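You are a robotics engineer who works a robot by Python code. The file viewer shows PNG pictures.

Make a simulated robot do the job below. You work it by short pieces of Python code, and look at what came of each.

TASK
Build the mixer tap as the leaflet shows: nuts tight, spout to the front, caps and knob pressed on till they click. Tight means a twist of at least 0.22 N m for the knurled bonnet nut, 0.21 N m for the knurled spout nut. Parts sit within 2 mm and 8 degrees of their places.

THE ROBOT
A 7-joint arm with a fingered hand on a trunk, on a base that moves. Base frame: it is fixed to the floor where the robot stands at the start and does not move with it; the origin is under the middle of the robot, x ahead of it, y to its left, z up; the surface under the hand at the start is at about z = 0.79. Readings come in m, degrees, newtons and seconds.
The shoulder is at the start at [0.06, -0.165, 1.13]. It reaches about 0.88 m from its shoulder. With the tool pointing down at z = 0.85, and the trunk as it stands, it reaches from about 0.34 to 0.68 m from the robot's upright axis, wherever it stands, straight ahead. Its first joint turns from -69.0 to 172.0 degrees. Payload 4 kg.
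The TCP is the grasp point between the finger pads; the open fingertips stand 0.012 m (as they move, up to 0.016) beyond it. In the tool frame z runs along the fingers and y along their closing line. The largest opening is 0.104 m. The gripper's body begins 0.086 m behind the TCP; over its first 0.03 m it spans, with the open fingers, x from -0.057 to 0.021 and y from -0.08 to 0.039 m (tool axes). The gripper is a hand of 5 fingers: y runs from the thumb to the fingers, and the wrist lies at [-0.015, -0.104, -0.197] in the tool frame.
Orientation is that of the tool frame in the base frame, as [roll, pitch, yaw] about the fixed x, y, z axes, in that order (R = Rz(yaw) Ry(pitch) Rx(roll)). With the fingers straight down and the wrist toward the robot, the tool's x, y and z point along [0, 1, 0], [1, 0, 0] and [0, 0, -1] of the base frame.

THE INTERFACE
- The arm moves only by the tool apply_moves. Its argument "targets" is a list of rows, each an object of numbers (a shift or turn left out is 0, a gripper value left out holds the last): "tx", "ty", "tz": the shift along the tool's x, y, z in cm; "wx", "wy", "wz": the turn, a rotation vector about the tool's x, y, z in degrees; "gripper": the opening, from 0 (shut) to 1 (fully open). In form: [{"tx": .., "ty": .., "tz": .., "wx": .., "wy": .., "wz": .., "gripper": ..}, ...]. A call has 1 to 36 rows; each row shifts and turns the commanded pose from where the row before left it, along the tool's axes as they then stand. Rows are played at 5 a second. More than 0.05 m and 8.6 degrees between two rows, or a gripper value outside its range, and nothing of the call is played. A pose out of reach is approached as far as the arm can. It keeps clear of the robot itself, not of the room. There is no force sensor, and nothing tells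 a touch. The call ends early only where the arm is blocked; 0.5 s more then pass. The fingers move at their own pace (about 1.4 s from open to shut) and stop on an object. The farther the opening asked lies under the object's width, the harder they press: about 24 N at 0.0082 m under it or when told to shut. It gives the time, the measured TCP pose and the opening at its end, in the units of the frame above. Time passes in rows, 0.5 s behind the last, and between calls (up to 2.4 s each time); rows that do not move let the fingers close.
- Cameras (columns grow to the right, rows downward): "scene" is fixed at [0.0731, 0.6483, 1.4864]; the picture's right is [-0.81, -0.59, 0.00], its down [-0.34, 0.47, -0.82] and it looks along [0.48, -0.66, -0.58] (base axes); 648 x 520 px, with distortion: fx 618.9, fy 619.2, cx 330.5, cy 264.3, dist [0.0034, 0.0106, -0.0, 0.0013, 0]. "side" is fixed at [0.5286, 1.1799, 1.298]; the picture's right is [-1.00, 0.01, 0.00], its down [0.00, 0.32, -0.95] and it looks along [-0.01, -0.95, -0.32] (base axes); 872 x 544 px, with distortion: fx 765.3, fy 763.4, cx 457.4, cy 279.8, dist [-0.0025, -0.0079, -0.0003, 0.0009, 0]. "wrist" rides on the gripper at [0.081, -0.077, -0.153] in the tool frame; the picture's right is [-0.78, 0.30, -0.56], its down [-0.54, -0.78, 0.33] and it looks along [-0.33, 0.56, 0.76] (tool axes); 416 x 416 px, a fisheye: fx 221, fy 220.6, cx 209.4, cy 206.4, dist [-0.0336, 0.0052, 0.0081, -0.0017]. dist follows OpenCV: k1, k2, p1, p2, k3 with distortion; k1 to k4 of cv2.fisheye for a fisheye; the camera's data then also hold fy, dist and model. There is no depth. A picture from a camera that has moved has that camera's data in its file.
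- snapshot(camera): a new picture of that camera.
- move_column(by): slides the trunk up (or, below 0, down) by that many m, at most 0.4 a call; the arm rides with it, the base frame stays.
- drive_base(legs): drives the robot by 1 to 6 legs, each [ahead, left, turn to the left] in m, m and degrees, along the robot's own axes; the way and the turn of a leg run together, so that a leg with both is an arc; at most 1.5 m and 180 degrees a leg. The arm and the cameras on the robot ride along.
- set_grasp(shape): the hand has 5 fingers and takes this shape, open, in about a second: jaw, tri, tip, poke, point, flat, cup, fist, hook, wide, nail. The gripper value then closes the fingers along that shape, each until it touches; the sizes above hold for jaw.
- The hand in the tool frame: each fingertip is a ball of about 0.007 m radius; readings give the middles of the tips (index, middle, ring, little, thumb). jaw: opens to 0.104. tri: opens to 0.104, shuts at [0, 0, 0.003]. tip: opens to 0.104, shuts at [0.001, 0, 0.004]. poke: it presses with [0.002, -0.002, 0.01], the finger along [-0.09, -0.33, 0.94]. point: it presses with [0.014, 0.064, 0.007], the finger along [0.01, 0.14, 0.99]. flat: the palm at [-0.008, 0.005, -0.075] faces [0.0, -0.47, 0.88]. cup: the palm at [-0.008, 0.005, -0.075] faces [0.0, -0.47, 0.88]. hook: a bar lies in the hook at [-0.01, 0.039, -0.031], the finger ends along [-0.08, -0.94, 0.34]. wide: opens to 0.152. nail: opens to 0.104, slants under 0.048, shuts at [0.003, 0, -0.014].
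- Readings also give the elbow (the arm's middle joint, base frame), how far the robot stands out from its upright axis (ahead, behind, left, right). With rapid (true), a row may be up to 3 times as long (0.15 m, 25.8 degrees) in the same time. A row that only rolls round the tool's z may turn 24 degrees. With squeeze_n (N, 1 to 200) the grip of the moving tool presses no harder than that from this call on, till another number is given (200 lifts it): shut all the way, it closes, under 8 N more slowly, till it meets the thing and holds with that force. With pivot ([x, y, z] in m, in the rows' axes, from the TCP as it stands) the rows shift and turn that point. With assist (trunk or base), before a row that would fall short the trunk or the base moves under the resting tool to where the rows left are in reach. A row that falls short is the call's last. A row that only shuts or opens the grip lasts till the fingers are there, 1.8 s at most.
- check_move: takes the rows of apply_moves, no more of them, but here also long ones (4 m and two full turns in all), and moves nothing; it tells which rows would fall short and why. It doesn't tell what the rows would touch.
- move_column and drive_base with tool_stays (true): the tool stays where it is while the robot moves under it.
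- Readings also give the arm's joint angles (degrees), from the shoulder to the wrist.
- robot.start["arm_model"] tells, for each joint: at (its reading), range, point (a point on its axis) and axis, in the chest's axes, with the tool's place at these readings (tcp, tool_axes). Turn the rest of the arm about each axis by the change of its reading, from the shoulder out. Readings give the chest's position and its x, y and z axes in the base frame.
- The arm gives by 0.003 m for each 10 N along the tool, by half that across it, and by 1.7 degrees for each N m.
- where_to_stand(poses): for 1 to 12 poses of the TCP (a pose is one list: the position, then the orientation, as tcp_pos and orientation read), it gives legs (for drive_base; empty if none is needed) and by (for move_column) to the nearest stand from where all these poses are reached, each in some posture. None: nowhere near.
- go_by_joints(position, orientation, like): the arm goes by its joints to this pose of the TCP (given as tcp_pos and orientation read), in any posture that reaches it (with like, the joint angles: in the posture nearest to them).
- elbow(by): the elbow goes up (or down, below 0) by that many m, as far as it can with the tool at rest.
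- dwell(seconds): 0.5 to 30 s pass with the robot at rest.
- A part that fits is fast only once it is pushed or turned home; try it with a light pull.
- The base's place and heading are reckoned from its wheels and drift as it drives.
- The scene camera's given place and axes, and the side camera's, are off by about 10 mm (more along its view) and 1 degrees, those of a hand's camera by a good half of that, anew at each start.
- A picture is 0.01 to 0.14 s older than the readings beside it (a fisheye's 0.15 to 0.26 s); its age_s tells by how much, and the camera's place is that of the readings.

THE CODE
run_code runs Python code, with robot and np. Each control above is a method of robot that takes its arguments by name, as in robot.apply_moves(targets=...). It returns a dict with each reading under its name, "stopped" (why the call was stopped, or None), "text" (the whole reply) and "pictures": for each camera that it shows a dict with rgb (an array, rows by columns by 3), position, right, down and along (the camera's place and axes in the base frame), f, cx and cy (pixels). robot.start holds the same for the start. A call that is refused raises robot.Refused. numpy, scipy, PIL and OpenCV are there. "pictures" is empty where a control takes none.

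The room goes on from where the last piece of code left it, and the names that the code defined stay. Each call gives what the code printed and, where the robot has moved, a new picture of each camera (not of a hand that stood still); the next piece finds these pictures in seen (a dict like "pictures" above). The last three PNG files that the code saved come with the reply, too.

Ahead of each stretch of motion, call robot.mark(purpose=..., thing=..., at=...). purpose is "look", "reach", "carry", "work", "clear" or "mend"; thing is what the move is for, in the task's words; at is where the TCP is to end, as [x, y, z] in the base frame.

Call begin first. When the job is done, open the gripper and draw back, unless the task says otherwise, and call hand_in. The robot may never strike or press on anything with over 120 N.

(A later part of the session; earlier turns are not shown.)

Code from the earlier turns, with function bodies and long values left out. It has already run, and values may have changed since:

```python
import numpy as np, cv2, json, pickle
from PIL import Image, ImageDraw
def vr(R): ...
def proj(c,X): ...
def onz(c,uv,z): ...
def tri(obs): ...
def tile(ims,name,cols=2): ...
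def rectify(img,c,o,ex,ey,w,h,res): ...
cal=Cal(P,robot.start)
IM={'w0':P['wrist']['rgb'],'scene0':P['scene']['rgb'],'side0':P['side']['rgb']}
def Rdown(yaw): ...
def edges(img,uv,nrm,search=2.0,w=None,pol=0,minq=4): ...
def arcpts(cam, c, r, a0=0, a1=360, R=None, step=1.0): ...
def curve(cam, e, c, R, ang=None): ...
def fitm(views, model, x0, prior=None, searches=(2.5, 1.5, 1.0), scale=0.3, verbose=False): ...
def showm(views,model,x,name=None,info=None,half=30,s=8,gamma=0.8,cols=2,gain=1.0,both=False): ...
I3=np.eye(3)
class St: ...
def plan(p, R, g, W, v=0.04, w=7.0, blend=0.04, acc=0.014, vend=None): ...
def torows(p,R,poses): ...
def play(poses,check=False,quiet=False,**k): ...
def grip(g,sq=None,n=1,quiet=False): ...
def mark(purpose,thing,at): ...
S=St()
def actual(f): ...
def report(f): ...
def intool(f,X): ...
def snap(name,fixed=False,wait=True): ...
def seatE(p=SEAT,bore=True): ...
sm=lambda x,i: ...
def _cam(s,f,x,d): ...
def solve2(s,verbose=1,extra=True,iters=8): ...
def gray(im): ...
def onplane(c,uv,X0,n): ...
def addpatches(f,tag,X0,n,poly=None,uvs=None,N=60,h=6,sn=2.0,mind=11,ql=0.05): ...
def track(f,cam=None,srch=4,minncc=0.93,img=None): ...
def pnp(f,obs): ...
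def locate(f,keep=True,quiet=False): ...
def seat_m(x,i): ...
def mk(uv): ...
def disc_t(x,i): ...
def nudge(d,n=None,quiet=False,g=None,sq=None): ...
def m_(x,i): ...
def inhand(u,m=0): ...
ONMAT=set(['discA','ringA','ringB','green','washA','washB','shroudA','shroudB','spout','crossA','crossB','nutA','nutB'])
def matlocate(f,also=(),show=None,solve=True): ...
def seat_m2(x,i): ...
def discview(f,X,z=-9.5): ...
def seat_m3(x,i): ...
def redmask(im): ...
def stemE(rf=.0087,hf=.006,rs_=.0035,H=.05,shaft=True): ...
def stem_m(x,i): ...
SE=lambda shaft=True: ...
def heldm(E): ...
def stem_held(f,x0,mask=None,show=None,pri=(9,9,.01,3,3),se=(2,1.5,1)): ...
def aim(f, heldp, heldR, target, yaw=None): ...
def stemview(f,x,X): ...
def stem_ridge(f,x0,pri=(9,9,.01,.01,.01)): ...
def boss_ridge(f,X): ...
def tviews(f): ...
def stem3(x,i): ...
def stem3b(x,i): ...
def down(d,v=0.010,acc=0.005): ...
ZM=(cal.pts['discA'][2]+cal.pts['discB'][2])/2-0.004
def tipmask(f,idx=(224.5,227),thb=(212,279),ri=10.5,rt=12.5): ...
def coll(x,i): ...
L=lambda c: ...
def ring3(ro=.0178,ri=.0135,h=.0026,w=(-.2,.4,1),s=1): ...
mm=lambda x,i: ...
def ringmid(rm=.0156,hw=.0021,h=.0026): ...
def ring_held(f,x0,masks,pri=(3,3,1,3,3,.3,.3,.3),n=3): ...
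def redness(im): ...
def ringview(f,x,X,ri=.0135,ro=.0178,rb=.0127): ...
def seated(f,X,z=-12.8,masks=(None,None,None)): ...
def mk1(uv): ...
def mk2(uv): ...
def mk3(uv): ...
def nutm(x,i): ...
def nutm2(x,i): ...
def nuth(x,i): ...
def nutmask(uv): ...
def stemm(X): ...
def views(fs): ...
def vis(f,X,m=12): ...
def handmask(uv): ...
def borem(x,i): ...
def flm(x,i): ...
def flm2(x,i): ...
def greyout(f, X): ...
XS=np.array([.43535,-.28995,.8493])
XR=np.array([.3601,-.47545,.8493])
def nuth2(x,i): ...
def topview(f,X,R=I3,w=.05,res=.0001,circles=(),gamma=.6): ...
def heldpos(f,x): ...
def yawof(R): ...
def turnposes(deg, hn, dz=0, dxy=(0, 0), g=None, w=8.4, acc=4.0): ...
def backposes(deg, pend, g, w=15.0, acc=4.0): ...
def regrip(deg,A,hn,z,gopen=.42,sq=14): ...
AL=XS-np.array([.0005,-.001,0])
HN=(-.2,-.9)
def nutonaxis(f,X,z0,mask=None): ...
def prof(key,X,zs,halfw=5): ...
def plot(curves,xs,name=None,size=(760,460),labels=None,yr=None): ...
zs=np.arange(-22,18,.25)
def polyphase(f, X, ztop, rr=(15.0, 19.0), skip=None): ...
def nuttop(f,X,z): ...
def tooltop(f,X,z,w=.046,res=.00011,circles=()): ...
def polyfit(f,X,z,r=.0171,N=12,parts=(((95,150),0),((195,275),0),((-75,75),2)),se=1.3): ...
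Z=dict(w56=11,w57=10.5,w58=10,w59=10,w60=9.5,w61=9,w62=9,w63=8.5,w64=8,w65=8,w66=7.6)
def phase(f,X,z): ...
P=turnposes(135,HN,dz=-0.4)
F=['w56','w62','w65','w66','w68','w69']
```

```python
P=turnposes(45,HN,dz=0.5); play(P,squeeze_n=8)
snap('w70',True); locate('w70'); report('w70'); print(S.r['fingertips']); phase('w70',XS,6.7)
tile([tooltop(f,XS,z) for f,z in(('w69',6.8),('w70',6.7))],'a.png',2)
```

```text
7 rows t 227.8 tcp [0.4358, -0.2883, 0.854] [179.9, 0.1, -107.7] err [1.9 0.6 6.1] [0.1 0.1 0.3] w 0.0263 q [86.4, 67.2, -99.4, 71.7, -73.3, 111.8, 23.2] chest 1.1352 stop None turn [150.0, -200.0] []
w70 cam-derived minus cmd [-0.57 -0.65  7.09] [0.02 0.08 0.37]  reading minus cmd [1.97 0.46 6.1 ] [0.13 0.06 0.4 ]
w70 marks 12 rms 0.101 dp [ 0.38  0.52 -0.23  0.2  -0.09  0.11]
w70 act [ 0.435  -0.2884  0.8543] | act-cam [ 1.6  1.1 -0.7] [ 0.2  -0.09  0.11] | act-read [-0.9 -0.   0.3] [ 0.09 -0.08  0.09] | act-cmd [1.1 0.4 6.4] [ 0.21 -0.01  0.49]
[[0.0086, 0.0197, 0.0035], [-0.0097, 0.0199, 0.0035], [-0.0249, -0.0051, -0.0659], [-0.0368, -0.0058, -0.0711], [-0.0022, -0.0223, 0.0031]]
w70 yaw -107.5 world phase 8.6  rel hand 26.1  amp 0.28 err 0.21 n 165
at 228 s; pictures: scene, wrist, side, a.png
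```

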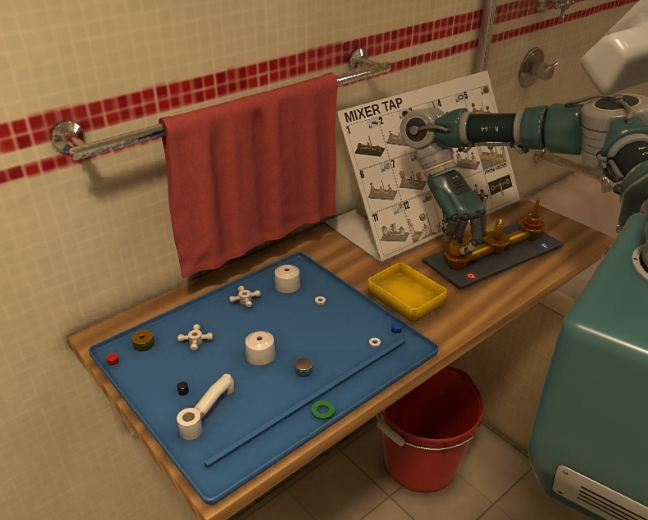

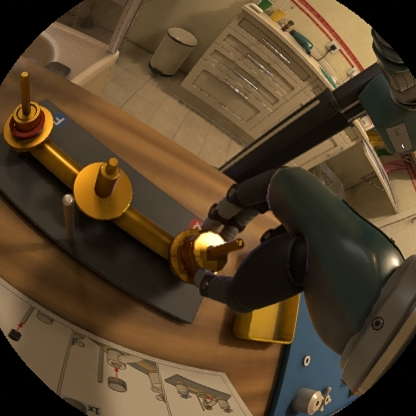

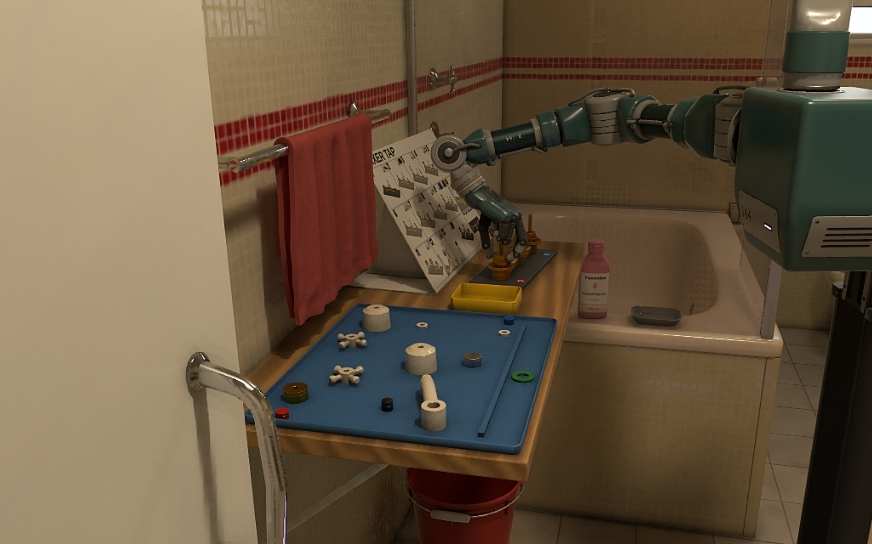

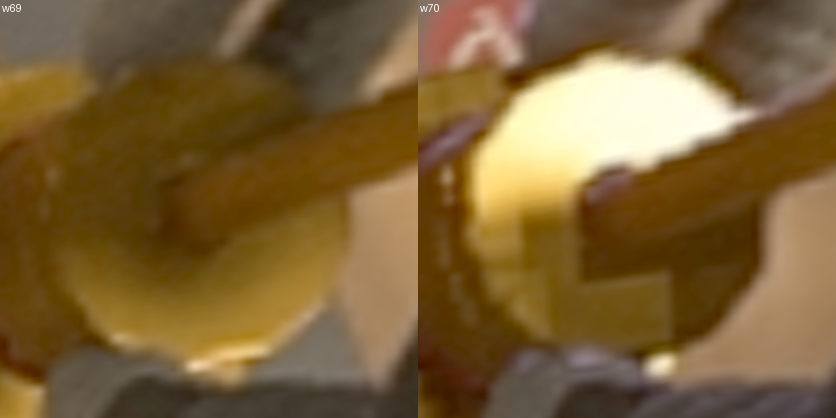

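```python
P=[(S.p,S.R,0)]+turnposes(18,HN,dz=0.0,w=5,acc=3); play(P,squeeze_n=13)
snap('w71',True); locate('w71'); report('w71'); print(S.r['fingertips']); phase('w71',XS,6.7)
def platecheck(f,ref='w54'):
    o=[]
    for n in 'CF':
        for k in('scene',):
            u=np.round(proj(cal.cam(k),cal.pts[n])).astype(int); A=gray(IM[k+ref])[u[1]-6:u[1]+7,u[0]-9:u[0]+10]; B=gray(IM[k+f])[u[1]-10:u[1]+11,u[0]-13:u[0]+14]
            M=cv2.matchTemplate(B,A,cv2.TM_CCOEFF_NORMED); j,i=np.unravel_index(M.argmax(),M.shape)
            sub=lambda a,b,c:0.5*(a-c)/(a-2*b+c)
            try: o.append((n,round(i-4+sub(*M[j,i-1:i+2]),2),round(j-4+sub(*M[j-1:j+2,i]),2),round(float(M.max()),2)))
            except Exception: o.append((n,'?',float(M.max())))
    print('plate shift px',o)
platecheck('w71')
tile([tooltop(f,XS,z) for f,z in(('w70',6.7),('w71',6.7))],'a.png',2)
```

```text
6 rows t 229.9 tcp [0.4371, -0.2877, 0.8545] [179.8, -0.1, -125.6] err [3.1 0.9 6.6] [0.  0.2 0.4] w 0.0263 q [84.8, 68.8, -97.4, 68.5, -66.0, 108.4, 36.3] chest 1.1352 stop None turn [130.0, -220.0] []
w71 cam-derived minus cmd [2.02 1.9  6.13] [0.1  0.13 0.48]  reading minus cmd [3.2  1.08 6.5 ] [0.12 0.16 0.4 ]
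w71 marks 17 rms 0.105 dp [-0.64 -0.73 -0.21 -0.03 -0.04  0.06]
w71 act [ 0.436  -0.2878  0.854 ] | act-cam [-0.1 -1.1 -0. ] [-0.03 -0.04  0.06] | act-read [-1.2 -0.3 -0.4] [-0.04 -0.07  0.14] | act-cmd [2.  0.8 6.1] [0.07 0.09 0.54]
[[0.0086, 0.0197, 0.0035], [-0.0103, 0.0175, 0.0024], [-0.0249, -0.0051, -0.0659], [-0.0368, -0.0058, -0.0711], [-0.0027, -0.0224, 0.0014]]
w71 yaw -125.5 world phase 0.6  rel hand 6.1  amp 0.26 err 0.22 n 137
plate shift px [('C', np.float64(0.01), np.float64(-0.01), 1.0), ('F', np.float64(-0.03), np.float64(-0.11), 0.93)]
at 230 s; pictures: scene, wrist, side, a.png
```

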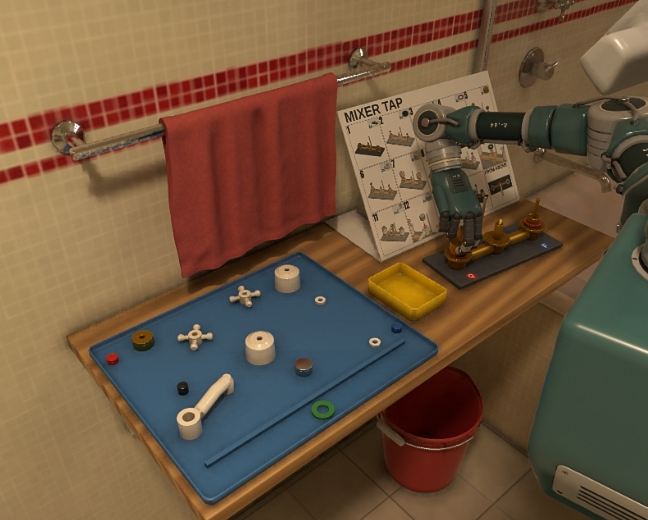

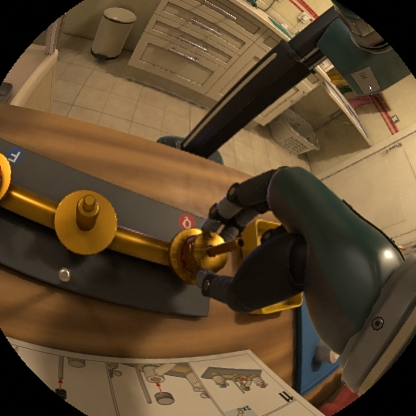

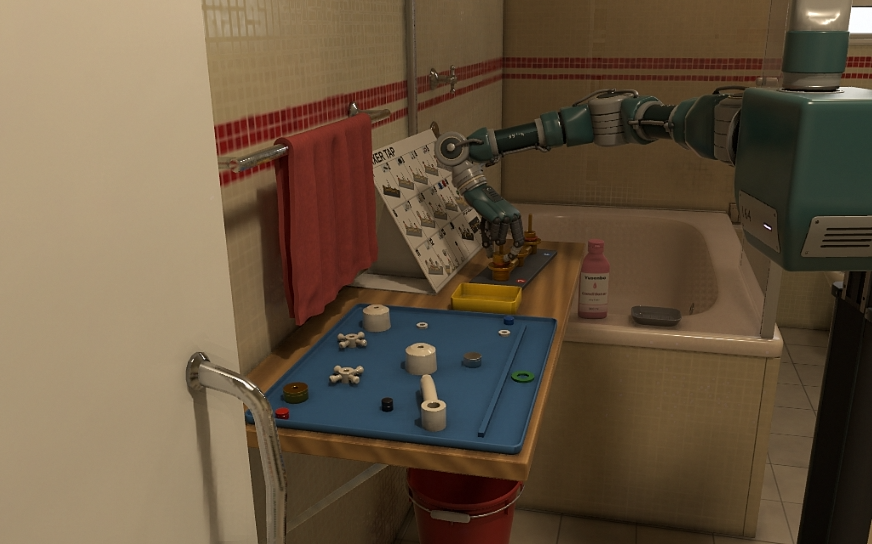

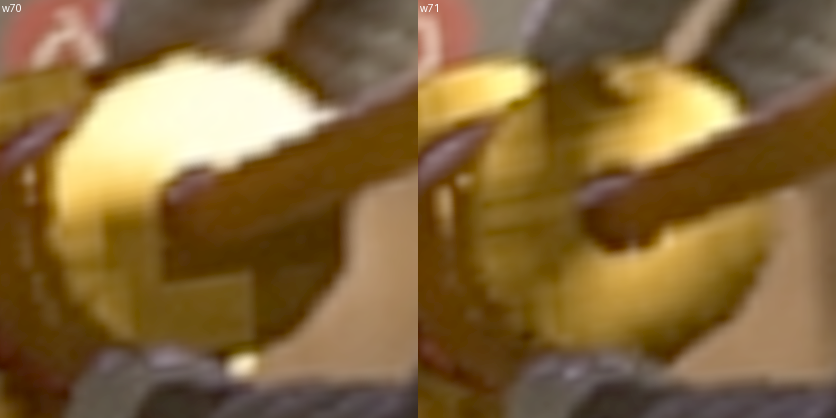

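```python
mark('clear','bonnet nut',S.p+[0,0,.004])
grip(.45,n=1)
snap('w72',True); locate('w72'); report('w72'); print(S.r['fingertips']); phase('w72',XS,6.7)
print('spring',vr(actual('w72')[1]@actual('w71')[1].T),(actual('w72')[0]-actual('w71')[0])*1e3)
```

```text
1 rows t 231.9 tcp [0.4348, -0.2888, 0.8547] [-179.8, -0.2, -126.1] err [ 0.8 -0.2  6.8] [-0.3 -0.  -0.1] w 0.0474 q [84.9, 69.1, -97.3, 68.9, -66.1, 108.1, 36.8] chest 1.1352 stop None turn [130.0, -220.0] []
w72 cam-derived minus cmd [0.19 0.24 7.18] [-0.31 -0.07 -0.04]  reading minus cmd [ 1.   -0.02  6.8 ] [-0.28 -0.04 -0.1 ]
w72 marks 17 rms 0.084 dp [ 0.4  -0.07 -0.54  0.08 -0.09  0.12]
w72 act [ 0.435  -0.2885  0.8544] | act-cam [ 0.8 -0.2 -0.7] [ 0.08 -0.09  0.12] | act-read [ 0.   0.1 -0.3] [ 0.05 -0.12  0.18] | act-cmd [1.  0.  6.5] [-0.23 -0.16  0.08]
[[0.0083, 0.0304, 0.0044], [-0.0091, 0.0304, 0.004], [-0.0248, -0.007, -0.0548], [-0.0357, -0.0078, -0.0619], [0.0001, -0.031, 0.0029]]
w72 yaw -125.9 world phase 2.4  rel hand 8.3  amp 0.20 err 0.17 n 138
spring [-0.3002 -0.2579 -0.4588] [-0.9659 -0.7174  0.3462]
at 232 s; pictures: scene, wrist, side
```

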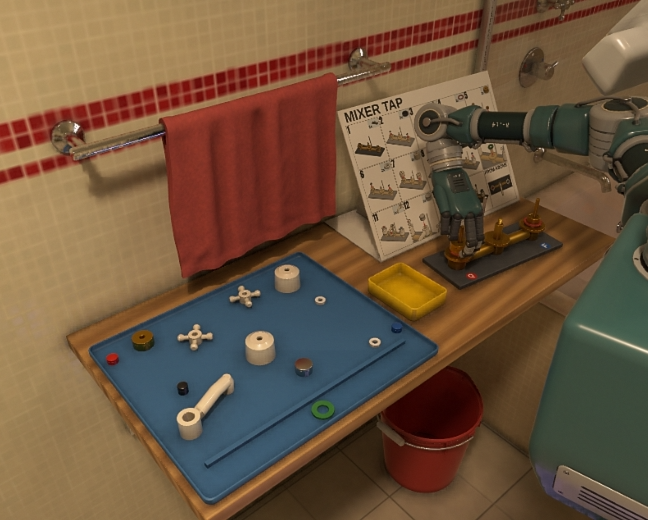

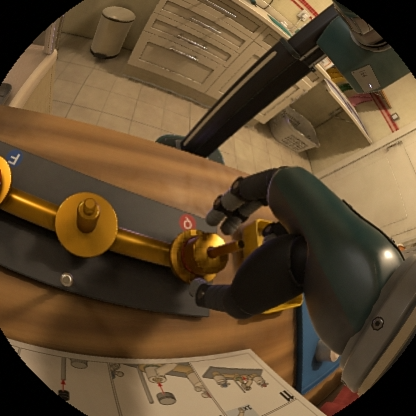

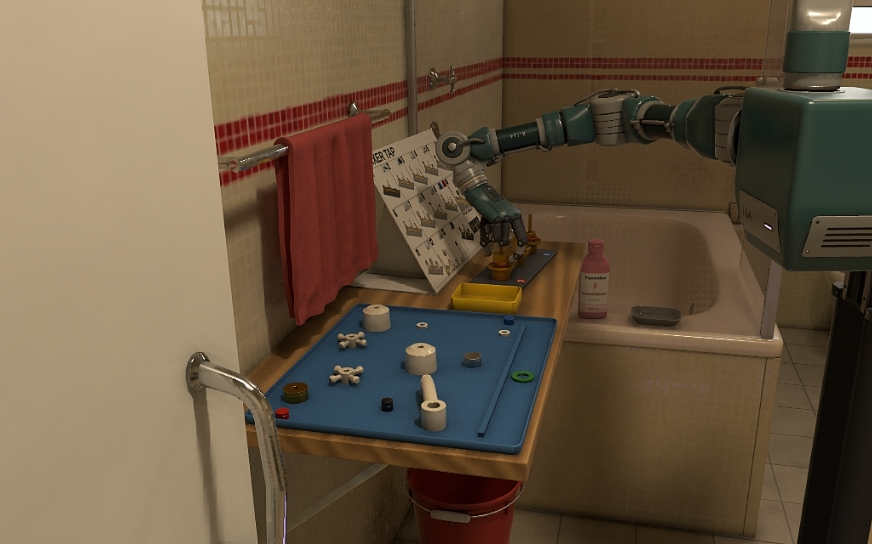

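```python
mark('work','bonnet nut',[XS[0],XS[1],.852])
print('axis in tool',intool('w72',XS)*1e3)
p=S.p+[-.0002,-.0003,-.0022]
play([(p,S.R,.45),(p,S.R,0),(p,S.R,0)],squeeze_n=22)
snap('w73',True); locate('w73'); report('w73'); print(S.r['fingertips']); phase('w73',XS,6.7)
play(turnposes(20,HN,w=5,acc=3),squeeze_n=22)
snap('w74',True); locate('w74'); report('w74'); print(S.r['fingertips']); phase('w74',XS,6.7); platecheck('w74')
```

```text
axis in tool [ 0.9312 -1.0849  5.057 ]
3 rows t 235.3 tcp [0.436, -0.2895, 0.8525] [-179.8, -0.1, -126.2] err [ 2.2 -0.6  6.8] [-0.2 -0.1 -0.2] w 0.0249 q [84.6, 69.2, -97.3, 68.8, -66.1, 107.8, 36.6] chest 1.1352 stop None turn [130.0, -220.0] []
w73 cam-derived minus cmd [-0.1  -0.19  7.48] [-0.1  -0.15  0.  ]  reading minus cmd [ 2.2  -0.72  6.8 ] [-0.2 -0.1 -0.2]
w73 marks 17 rms 0.075 dp [-0.05  0.26 -0.46 -0.01 -0.02  0.04]
w73 act [ 0.4348 -0.2891  0.8524] | act-cam [ 1.1  0.  -0.8] [-0.01 -0.02  0.04] | act-read [-1.2  0.5 -0.1] [ 0.09 -0.06  0.24] | act-cmd [ 1.  -0.2  6.7] [-0.11 -0.17  0.04]
[[0.0092, 0.0188, 0.0032], [-0.0101, 0.0173, 0.0039], [-0.0251, -0.0044, -0.0657], [-0.0368, -0.0063, -0.0702], [0.0001, -0.0228, 0.0028]]
w73 yaw -126.0 world phase 4.2  rel hand 10.1  amp 0.04 err 0.20 n 151
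6 rows t 237.4 tcp [0.4336, -0.2918, 0.8524] [180.0, 0.1, -145.8] err [-0.4 -3.2  6.7] [ 0.1 -0.1  0.2] w 0.0231 q [82.7, 72.6, -95.3, 68.0, -58.9, 101.5, 50.8] chest 1.1357 stop None turn [110.0, -240.0] []
w74 cam-derived minus cmd [-1.62 -1.61  7.49] [ 0.12 -0.15  0.39]  reading minus cmd [ 0.12 -2.88  6.7 ] [0.22 0.03 0.3 ]
w74 marks 22 rms 0.08 dp [ 1.12  1.18 -1.07  0.04  0.03 -0.08]
w74 act [ 0.4344 -0.2897  0.8517] | act-cam [ 2.   0.5 -1.5] [ 0.04  0.03 -0.08] | act-read [ 0.3  1.8 -0.7] [-0.06 -0.15  0.01] | act-cmd [ 0.4 -1.1  6. ] [ 0.16 -0.12  0.31]
[[0.0107, 0.0177, 0.0032], [-0.0081, 0.0187, 0.0039], [-0.0251, -0.0044, -0.0657], [-0.0368, -0.0063, -0.0702], [-0.0035, -0.0222, 0.0022]]
w74 yaw -145.7 world phase 26.3  rel hand 22.0  amp 0.19 err 0.21 n 144
plate shift px [('C', np.float64(0.01), np.float64(-0.01), 1.0), ('F', np.float64(-0.03), np.float64(-0.11), 0.93)]
at 238 s; pictures: scene, wrist, side
```

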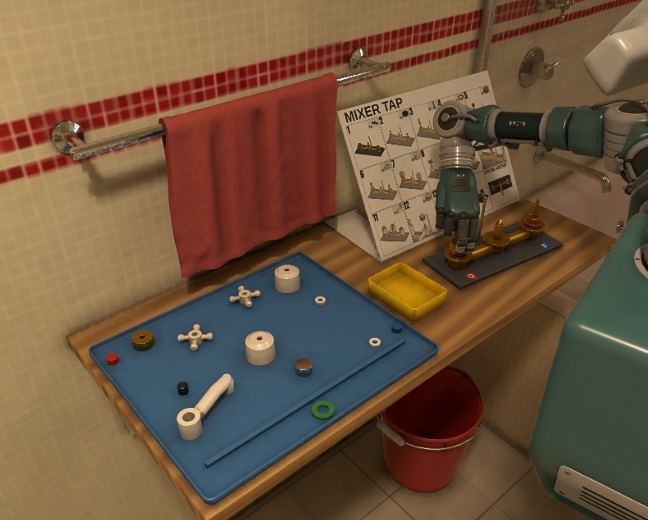

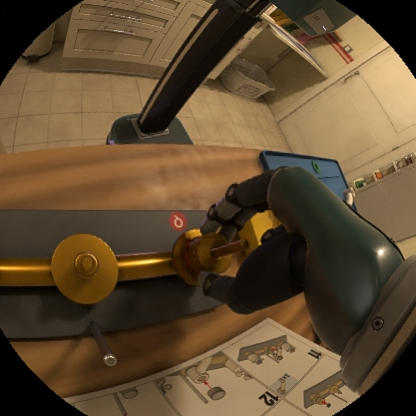

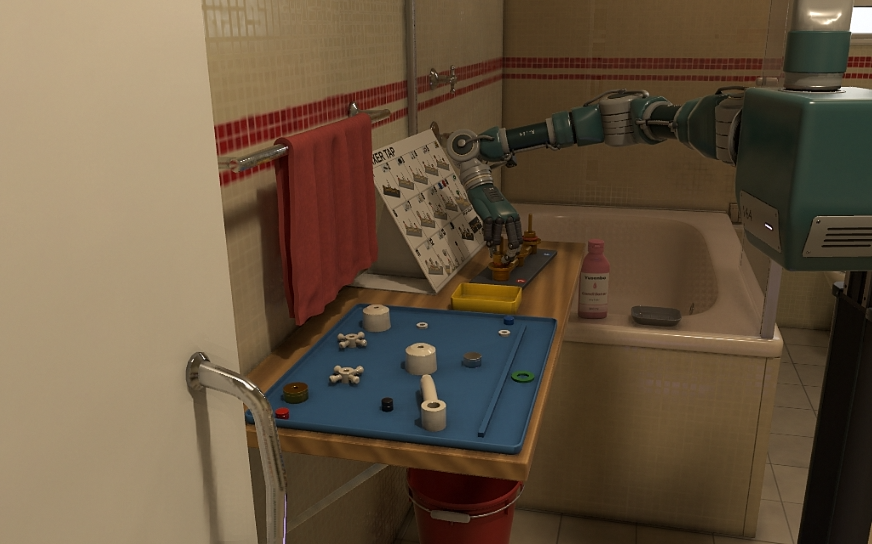

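```python
play(turnposes(15,HN,w=5,acc=3),squeeze_n=22)
snap('w75',True); locate('w75'); report('w75'); print(S.r['fingertips']); phase('w75',XS,6.7); platecheck('w75')
mark('clear','bonnet nut',S.p+[0,0,.006])
grip(.5,n=1)
snap('w76',True); locate('w76'); report('w76'); print(S.r['fingertips']); phase('w76',XS,6.7)
print('spring',vr(actual('w76')[1]@actual('w75')[1].T),(actual('w76')[0]-actual('w75')[0])*1e3)
tile([tooltop(f,XS,z) for f,z in(('w74',6.7),('w75',6.7),('w76',6.7))],'a.png',3)
```

```text
5 rows t 239.4 tcp [0.4331, -0.2919, 0.8525] [180.0, -0.1, -160.1] err [-1.1 -3.4  6.8] [-0.   0.1  0.9] w 0.0234 q [81.6, 76.1, -94.2, 70.1, -55.1, 95.1, 61.8] chest 1.1356 stop None turn [90.0, -250.0] []
w75 cam-derived minus cmd [-1.92 -1.09  6.7 ] [ 0.1  -0.02  0.81]  reading minus cmd [-0.87 -3.44  6.9 ] [ 0.13 -0.06  0.8 ]
w75 marks 22 rms 0.079 dp [ 1.07  0.84 -0.57  0.01 -0.02  0.05]
w75 act [ 0.4338 -0.2899  0.8519] | act-cam [ 1.6 -0.3 -0.5] [ 0.01 -0.02  0.05] | act-read [ 0.5  2.  -0.7] [-0.01  0.02  0.06] | act-cmd [-0.3 -1.4  6.2] [ 0.11 -0.04  0.86]
[[0.0088, 0.0184, 0.0044], [-0.0092, 0.0188, 0.0036], [-0.0251, -0.0044, -0.0657], [-0.0368, -0.0063, -0.0702], [-0.0012, -0.0217, 0.0031]]
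w75 yaw -160.1 world phase 18.0  rel hand 28.1  amp 0.23 err 0.21 n 137
plate shift px [('C', np.float64(0.01), np.float64(-0.01), 1.0), ('F', np.float64(-0.04), np.float64(-0.11), 0.93)]
1 rows t 241.6 tcp [0.4362, -0.2908, 0.853] [179.9, 0.2, -161.0] err [ 2.  -2.3  7.3] [ 0.2 -0.2  0. ] w 0.0524 q [81.6, 76.4, -94.1, 70.3, -54.7, 94.5, 62.3] chest 1.1352 stop None turn [90.0, -250.0] []
w76 cam-derived minus cmd [-0.65 -1.01  6.79] [ 0.04 -0.14 -0.03]  reading minus cmd [ 1.93 -2.44  7.3 ] [ 0.16 -0.16  0.  ]
w76 marks 23 rms 0.089 dp [ 0.43  0.55 -0.51  0.08  0.03  0.15]
w76 act [ 0.4352 -0.2896  0.8522] | act-cam [ 1.7 -0.2 -0.2] [0.08 0.03 0.15] | act-read [-0.9  1.3 -0.8] [-0.05  0.05  0.12] | act-cmd [ 1.1 -1.2  6.5] [ 0.11 -0.11  0.12]
[[0.0088, 0.0326, 0.0036], [-0.0092, 0.0326, 0.0042], [-0.0256, -0.0079, -0.0549], [-0.0361, -0.0077, -0.0619], [0.0004, -0.0345, 0.003]]
w76 yaw -160.9 world phase 16.6  rel hand 27.5  amp 0.22 err 0.20 n 129
spring [ 0.0015 -0.0693 -0.7382] [1.3916 0.2463 0.3051]
at 242 s; pictures: scene, wrist, side, a.png
```

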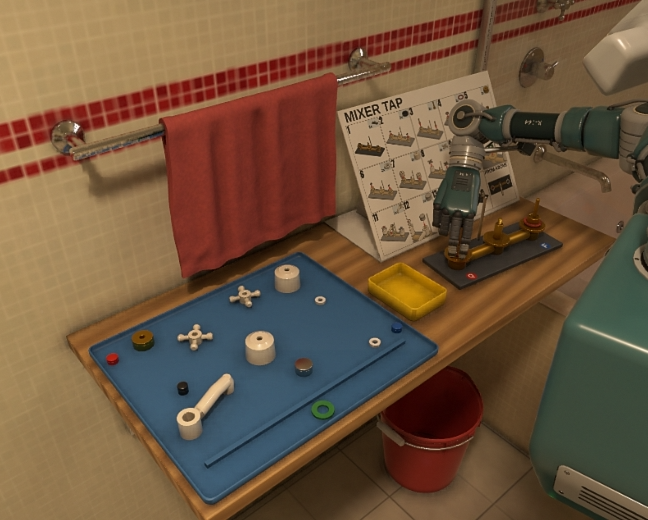

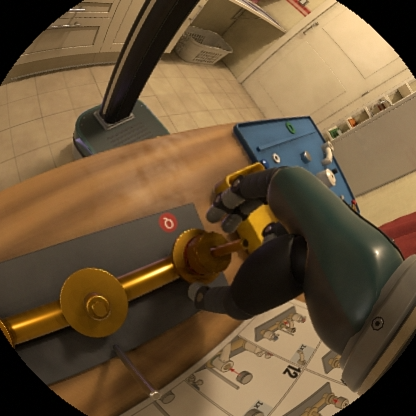

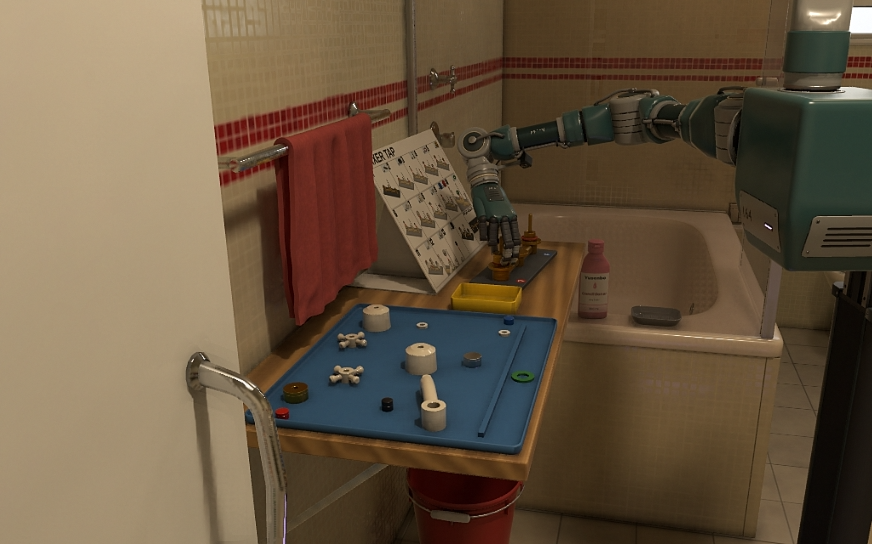

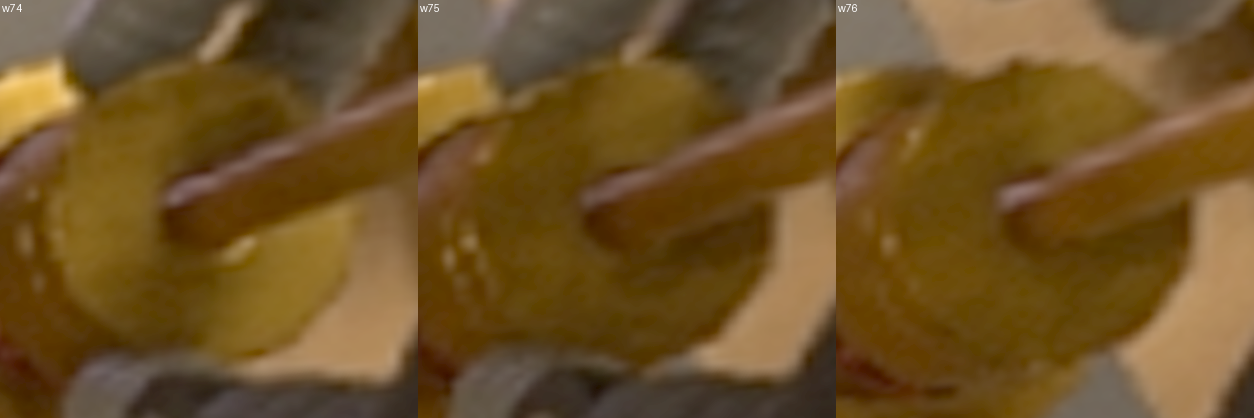

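```python
c=cal.cam('scene')
print('table back edge',onz(c,np.array([[67,337],[140,305],[180,286],[322,221.]]),.79))
print('bar mount',tri([(c,(66,137)),(cal.cam('side'),(218,164))]), 'bar end',tri([(c,(80,152)),(cal.cam('side'),(236,165))]))
XA=cal.pts['nutA']
fr=[(np.linalg.norm(cal.cam(f)['pos']-XA),f,proj(cal.cam(f),XA).round()) for f in cal.frames if f in IM]
fr=[a for a in sorted(fr,key=lambda a:a[0]) if a[2].min()>20 and a[2].max()<400 and not inhand(a[2],10)][:4]; print(fr)
ims=[Image.fromarray(rectify(IM[f],cal.cam(f),[XA[0]+.09,XA[1]+.1,ZM],[0,-1,0],[-1,0,0],.2,.2,.0004)) for d,f,u in fr[:2]]
ims.append(Image.fromarray(rectify(IM['scenew76'],c,[XA[0]+.09,XA[1]+.1,ZM],[0,-1,0],[-1,0,0],.2,.2,.0004)))
tile(ims,'a.png',3)
OFFM=np.array([0,-.0008,.006])
RA=Rdown(80); hov=np.array([XA[0],XA[1],.845])-OFFM
W=[(S.p+[0,0,.06],),(S.p+[0,0.02,.085],Rdown(-150)),(np.array([.45,-.17,.94]),Rdown(-70)),(np.array([.49,-.03,.94]),Rdown(10)),(np.array([.62,.17,.925]),Rdown(70)),(hov+[-.01,0,.05],RA,.48),(hov,)]
P=plan(S.p,S.R,S.g,W,w=8.2,v=.045); print(len(P))
rows=torows(S.p,S.R,P[1::2]+P[-1:]); print(robot.check_move(targets=rows+[dict(tz=3.8)])['text'])
```

```text
table back edge [[ 0.8748  0.2726  0.79  ]
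 [ 0.8434  0.1439  0.79  ]
 [ 0.8277  0.0624  0.79  ]
 [ 0.7531 -0.2839  0.79  ]]
bar mount (array([0.8325, 0.2074, 1.1294]), [array([2.0199, 4.5363]), array([-2.5001, -4.7366])]) bar end (array([0.8067, 0.2089, 1.1217]), [array([-0.1606, -0.352 ]), array([0.2018, 0.3631])])
[(np.float64(0.26259677407539955), 'w13', array([215.,  90.])), (np.float64(0.2710197452541471), 'w12', array([207.,  96.])), (np.float64(0.2748162768055633), 'w40', array([24., 31.])), (np.float64(0.276959138460774), 'w14', array([201., 105.]))]
40
every row is in reach
fingertips at the last pose, as now bent (base frame): [[0.79, 0.214, 0.803], [0.787, 0.196, 0.803], [0.745, 0.187, 0.862], [0.742, 0.177, 0.869], [0.723, 0.217, 0.804]]
at 242 s; pictures: scene, wrist, side, a.png
```

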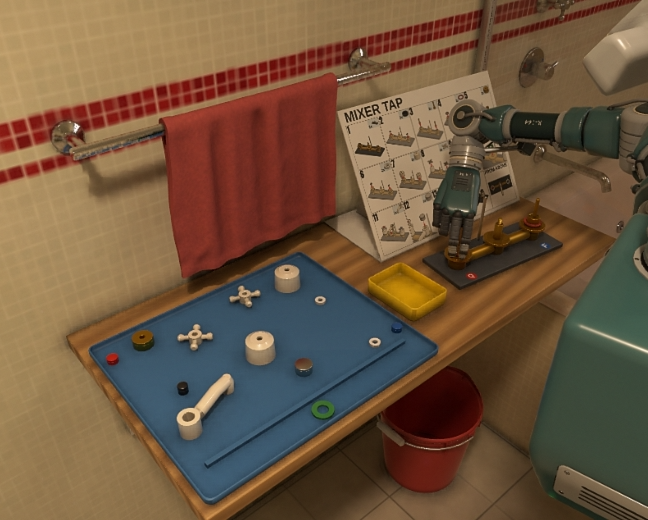

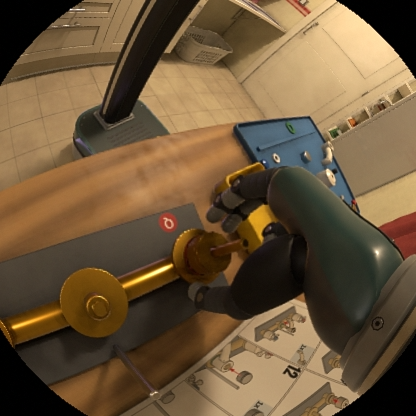

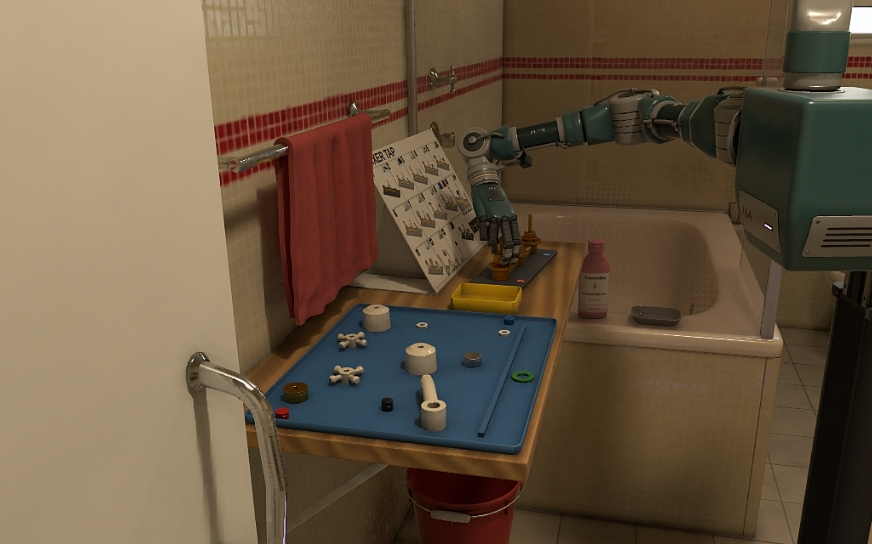

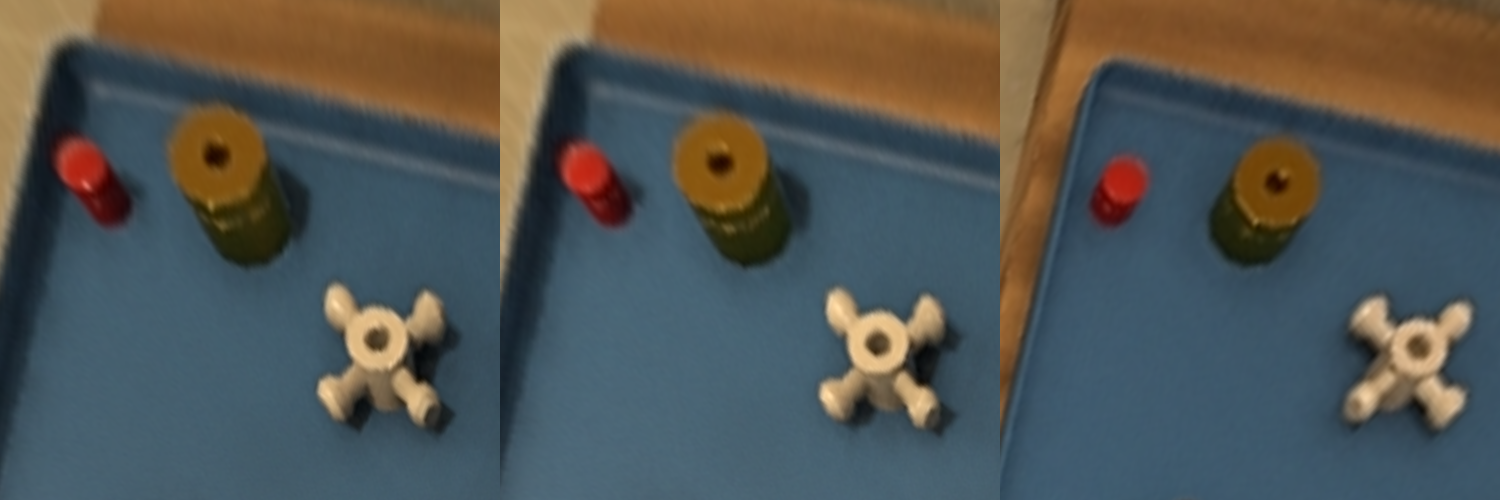

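```python
mark('reach','bonnet nut',[XA[0],XA[1],.8075])
W=[(S.p+[0,0,.055],Rdown(-155)),(S.p+[0,0.01,.085],Rdown(-135)),(np.array([.45,-.17,.94]),Rdown(-65)),(np.array([.49,-.03,.94]),Rdown(10)),(np.array([.62,.17,.925]),Rdown(70)),(hov+[-.01,0,.05],RA,.44),(hov,)]
for v in(.045,.048,.0495):
    P=plan(S.p,S.R,S.g,W,w=8.45,v=v,acc=.02); rows=torows(S.p,S.R,P); print(len(P),max(np.hypot(np.hypot(r['wx'],r['wy']),r['wz']) for r in rows),max(np.linalg.norm([r['tx'],r['ty'],r['tz']]) for r in rows))
print([ (p[0]-S.p).round(3).tolist() for p in P[:6]])
play(P)
snap('w77',True); matlocate('w77',also=['nutA'],solve=False); print(S.r['fingertips'],S.r['width']); print(intool('w77',cal.pts['nutA'])*1e3)
Image.fromarray(IM['w77']).resize((832,832),Image.BICUBIC).save('a.png')
```

```text
38 7.934510755763019 4.100112235301863
37 8.083590504732742 4.393623922698493
37 8.048297894963879 4.4803425851682555
[[0.0, 0.0, 0.01], [0.0, 0.0, 0.036], [0.0, 0.002, 0.062], [0.0, 0.006, 0.074], [0.0, 0.012, 0.083], [0.002, 0.023, 0.086]]
37 rows t 249.8 tcp [0.7537, 0.2122, 0.856] [180.0, 0.4, 79.8] err [2.4 0.1 5.4] [-0.4  0.1 -0.2] w 0.0463 q [92.3, 1.8, -112.8, 50.6, -110.1, 57.4, -108.3] chest 1.1317 stop None turn [30.0, -40.0] []
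37 rows t 250.4 tcp [0.7558, 0.2119, 0.8438] [-179.9, 0.3, 79.9] err [ 2.2 -0.2  4.8] [-0.3  0.2 -0.1] w 0.0466 q [90.9, 1.1, -113.0, 48.8, -110.4, 56.2, -108.7] chest 1.1317 stop None turn [30.0, -40.0] []
w77 cam-derived minus cmd [ 3.18 -0.2   5.21] [-0.14  0.11 -0.08]  reading minus cmd [ 2.1  -0.31  5.2 ] [-0.12 -0.08 -0.1 ]
w77 {'crossA': ([-0.1, -0.6], [4.51], np.float64(0.19)), 'crossB': ([-0.2, -0.9], [3.72], np.float64(0.09)), 'nutA': ([0.3, -0.2], [17.27], np.float64(0.2)), 'washB': ([-0.9, -0.9], [9.62, 3.97], np.float64(0.09))}
w77 marks 0 rms 0.092 dp [-0.04 -0.17 -0.84 -0.03 -0.03  0.07]
w77 act [0.7562 0.2117 0.8434] | act-cam [-0.6 -0.2 -0.8] [-0.03 -0.03  0.07] | act-read [ 0.5 -0.1 -0.8] [-0.06  0.17  0.09] | act-cmd [ 2.6 -0.4  4.4] [-0.17  0.09 -0.01]
[[0.0092, 0.0295, 0.0036], [-0.009, 0.0297, 0.0037], [-0.0256, -0.0079, -0.0549], [-0.0362, -0.0082, -0.0608], [-0.0006, -0.0309, 0.0034]] 0.0466
[-0.7135 -2.4622 32.5696]
at 251 s; pictures: scene, wrist, side, a.png
```

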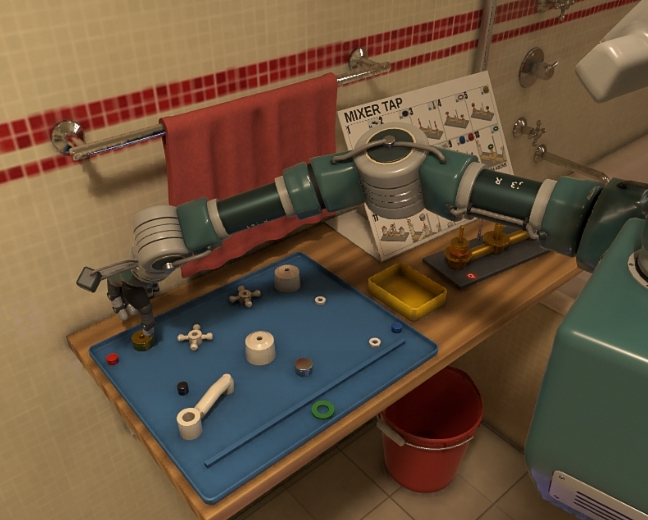

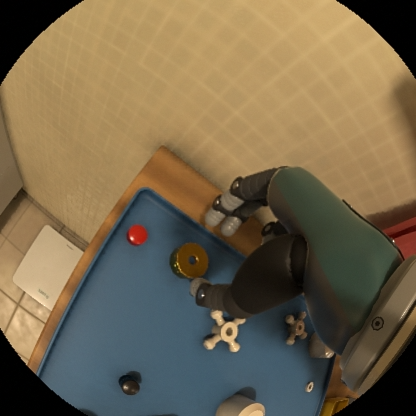

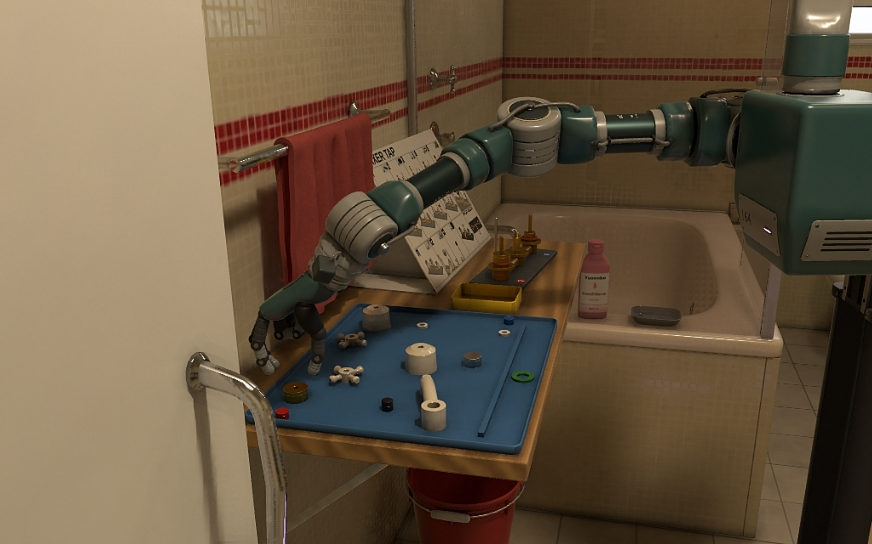

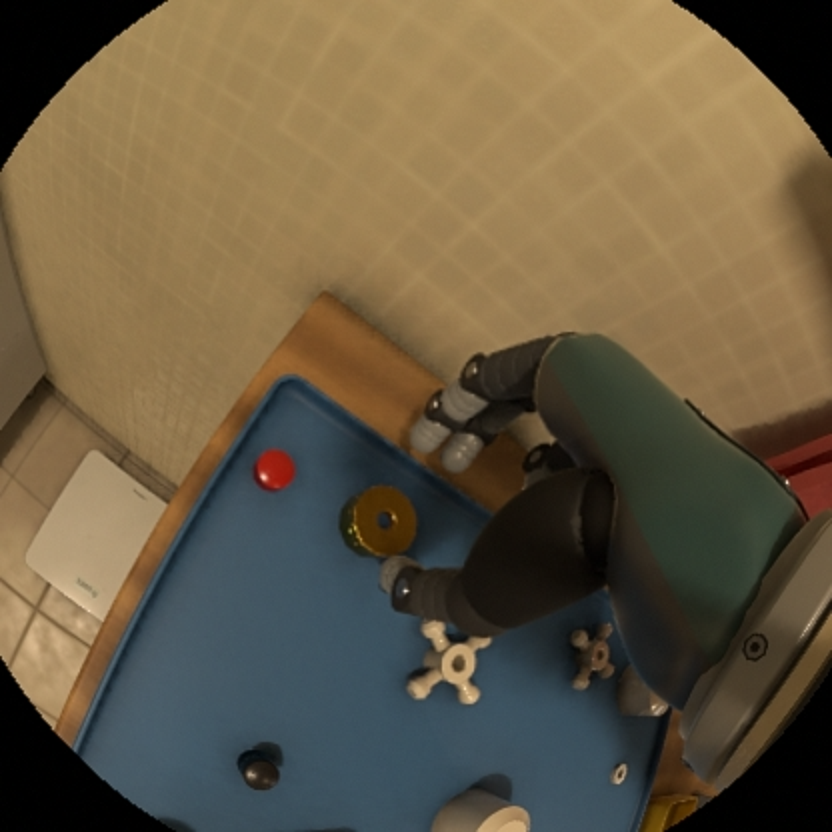

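```python
down([-.5,-1.7,36.4])
grip(0,sq=8,n=3); print(S.r['fingertips'])
snap('w78',True); ONMAT.discard('nutA'); matlocate('w78',solve=False)
x0=np.r_[intool('w78',cal.pts['nutA'])*1e3,0,0,17.1,4.9]; print(x0)
x78,inf=fitm(tviews('w78')[:1],nuth2,x0,prior=[3,3,.1,.3,.3,.5,.5],searches=(2,1.5,1)); print(x78.round(2),inf['sd'].round(2),inf['rms'],inf['per'])
showm(tviews('w78'),nuth2,x78,'a.png',half=32,s=8,gamma=.6,cols=2,both=True)
OFFR=np.array([-.001,-.001,.005])
RR=Rdown(45); hn=np.array([x78[0],x78[1],x0[2]])*1e-3
tgt=np.array([XR[0],XR[1],.9015])-RR@hn-OFFR
W=[(S.p+[0,0,.045],),(np.array([.66,.18,.905]),Rdown(72)),(np.array([.44,-.12,.94]),Rdown(45)),(np.array([.365,-.36,.935]),RR),(tgt+[0,0.0,.036],RR),(tgt,)]
P=plan(S.p,S.R,0,W,v=.045,blend=.035,vend=.6); print(len(P)); print(robot.check_move(targets=torows(S.p,S.R,P)+[dict(tz=4.2)]+[dict(wz=30)]*7)['text'])
```

```text
6 rows t 252.4 tcp [0.754, 0.2124, 0.8078] [179.8, 0.1, 79.9] err [2.2 0.5 5.2] [-0.1 -0.2 -0.1] w 0.0463 q [87.5, 0.0, -114.4, 46.6, -112.4, 53.6, -107.2] chest 1.1312 stop None turn [30.0, -40.0] []
3 rows t 254.4 tcp [0.7543, 0.2112, 0.8071] [179.9, 0.1, 79.9] err [ 2.5 -0.7  4.5] [-0.1 -0.1 -0.1] w 0.0283 q [87.4, 0.1, -114.4, 46.5, -112.3, 53.6, -107.3] chest 1.1323 stop None turn [30.0, -40.0] []
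[[0.0083, 0.0203, 0.0033], [-0.0087, 0.0212, 0.0023], [-0.0253, -0.0066, -0.0628], [-0.0357, -0.0075, -0.0678], [-0.0006, -0.0228, 0.0029]]
w78 cam-derived minus cmd [ 2.37 -0.19  4.  ] [-0.06  0.18 -0.  ]  reading minus cmd [ 2.46 -0.62  4.5 ] [-0.12 -0.08 -0.1 ]
w78 {'crossA': ([-0.7, -0.2], [4.53], np.float64(0.28)), 'washB': ([-0.4, 0.8], [9.54, 4.01], np.float64(0.16))}
w78 too few marks 0
w78 act [0.7549 0.2118 0.8068] | act-cam [0.7 0.1 0.2] [-0.06  0.03  0.02] | act-read [ 0.6  0.5 -0.3] [-0.    0.29  0.11] | act-cmd [ 3.1 -0.1  4.2] [-0.12  0.21  0.01]
[-0.7024 -1.2031 -3.9637  0.      0.     17.1     4.9   ]
[-1.38 -0.65 -3.96 -0.12  0.52 16.89  4.7 ] [0.12 0.1  0.13 0.4  0.62 0.06 0.13] 0.2770243272271758 [(0, 0, 70, -0.03), (0, 1, 32, 0.1), (0, 2, 18, -0.03), (0, 3, 5, 0.28), (0, 4, 42, -0.07)]
26
would fall short: row 34 (row 34: joint 3, 6 at its end (1 is at the shoulder); short by 0.001 m and 20.0 degrees; the last pose is in reach with the trunk moved by -0.05 m; with assist the robot looks for a place from which the rows are in reach)
fingertips at the last pose, as now bent (base frame): [[0.35, -0.457, 0.854], [0.367, -0.452, 0.855], [0.389, -0.474, 0.923], [0.4, -0.471, 0.928], [0.369, -0.497, 0.855]]
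at 255 s; pictures: scene, wrist, side, a.png
```

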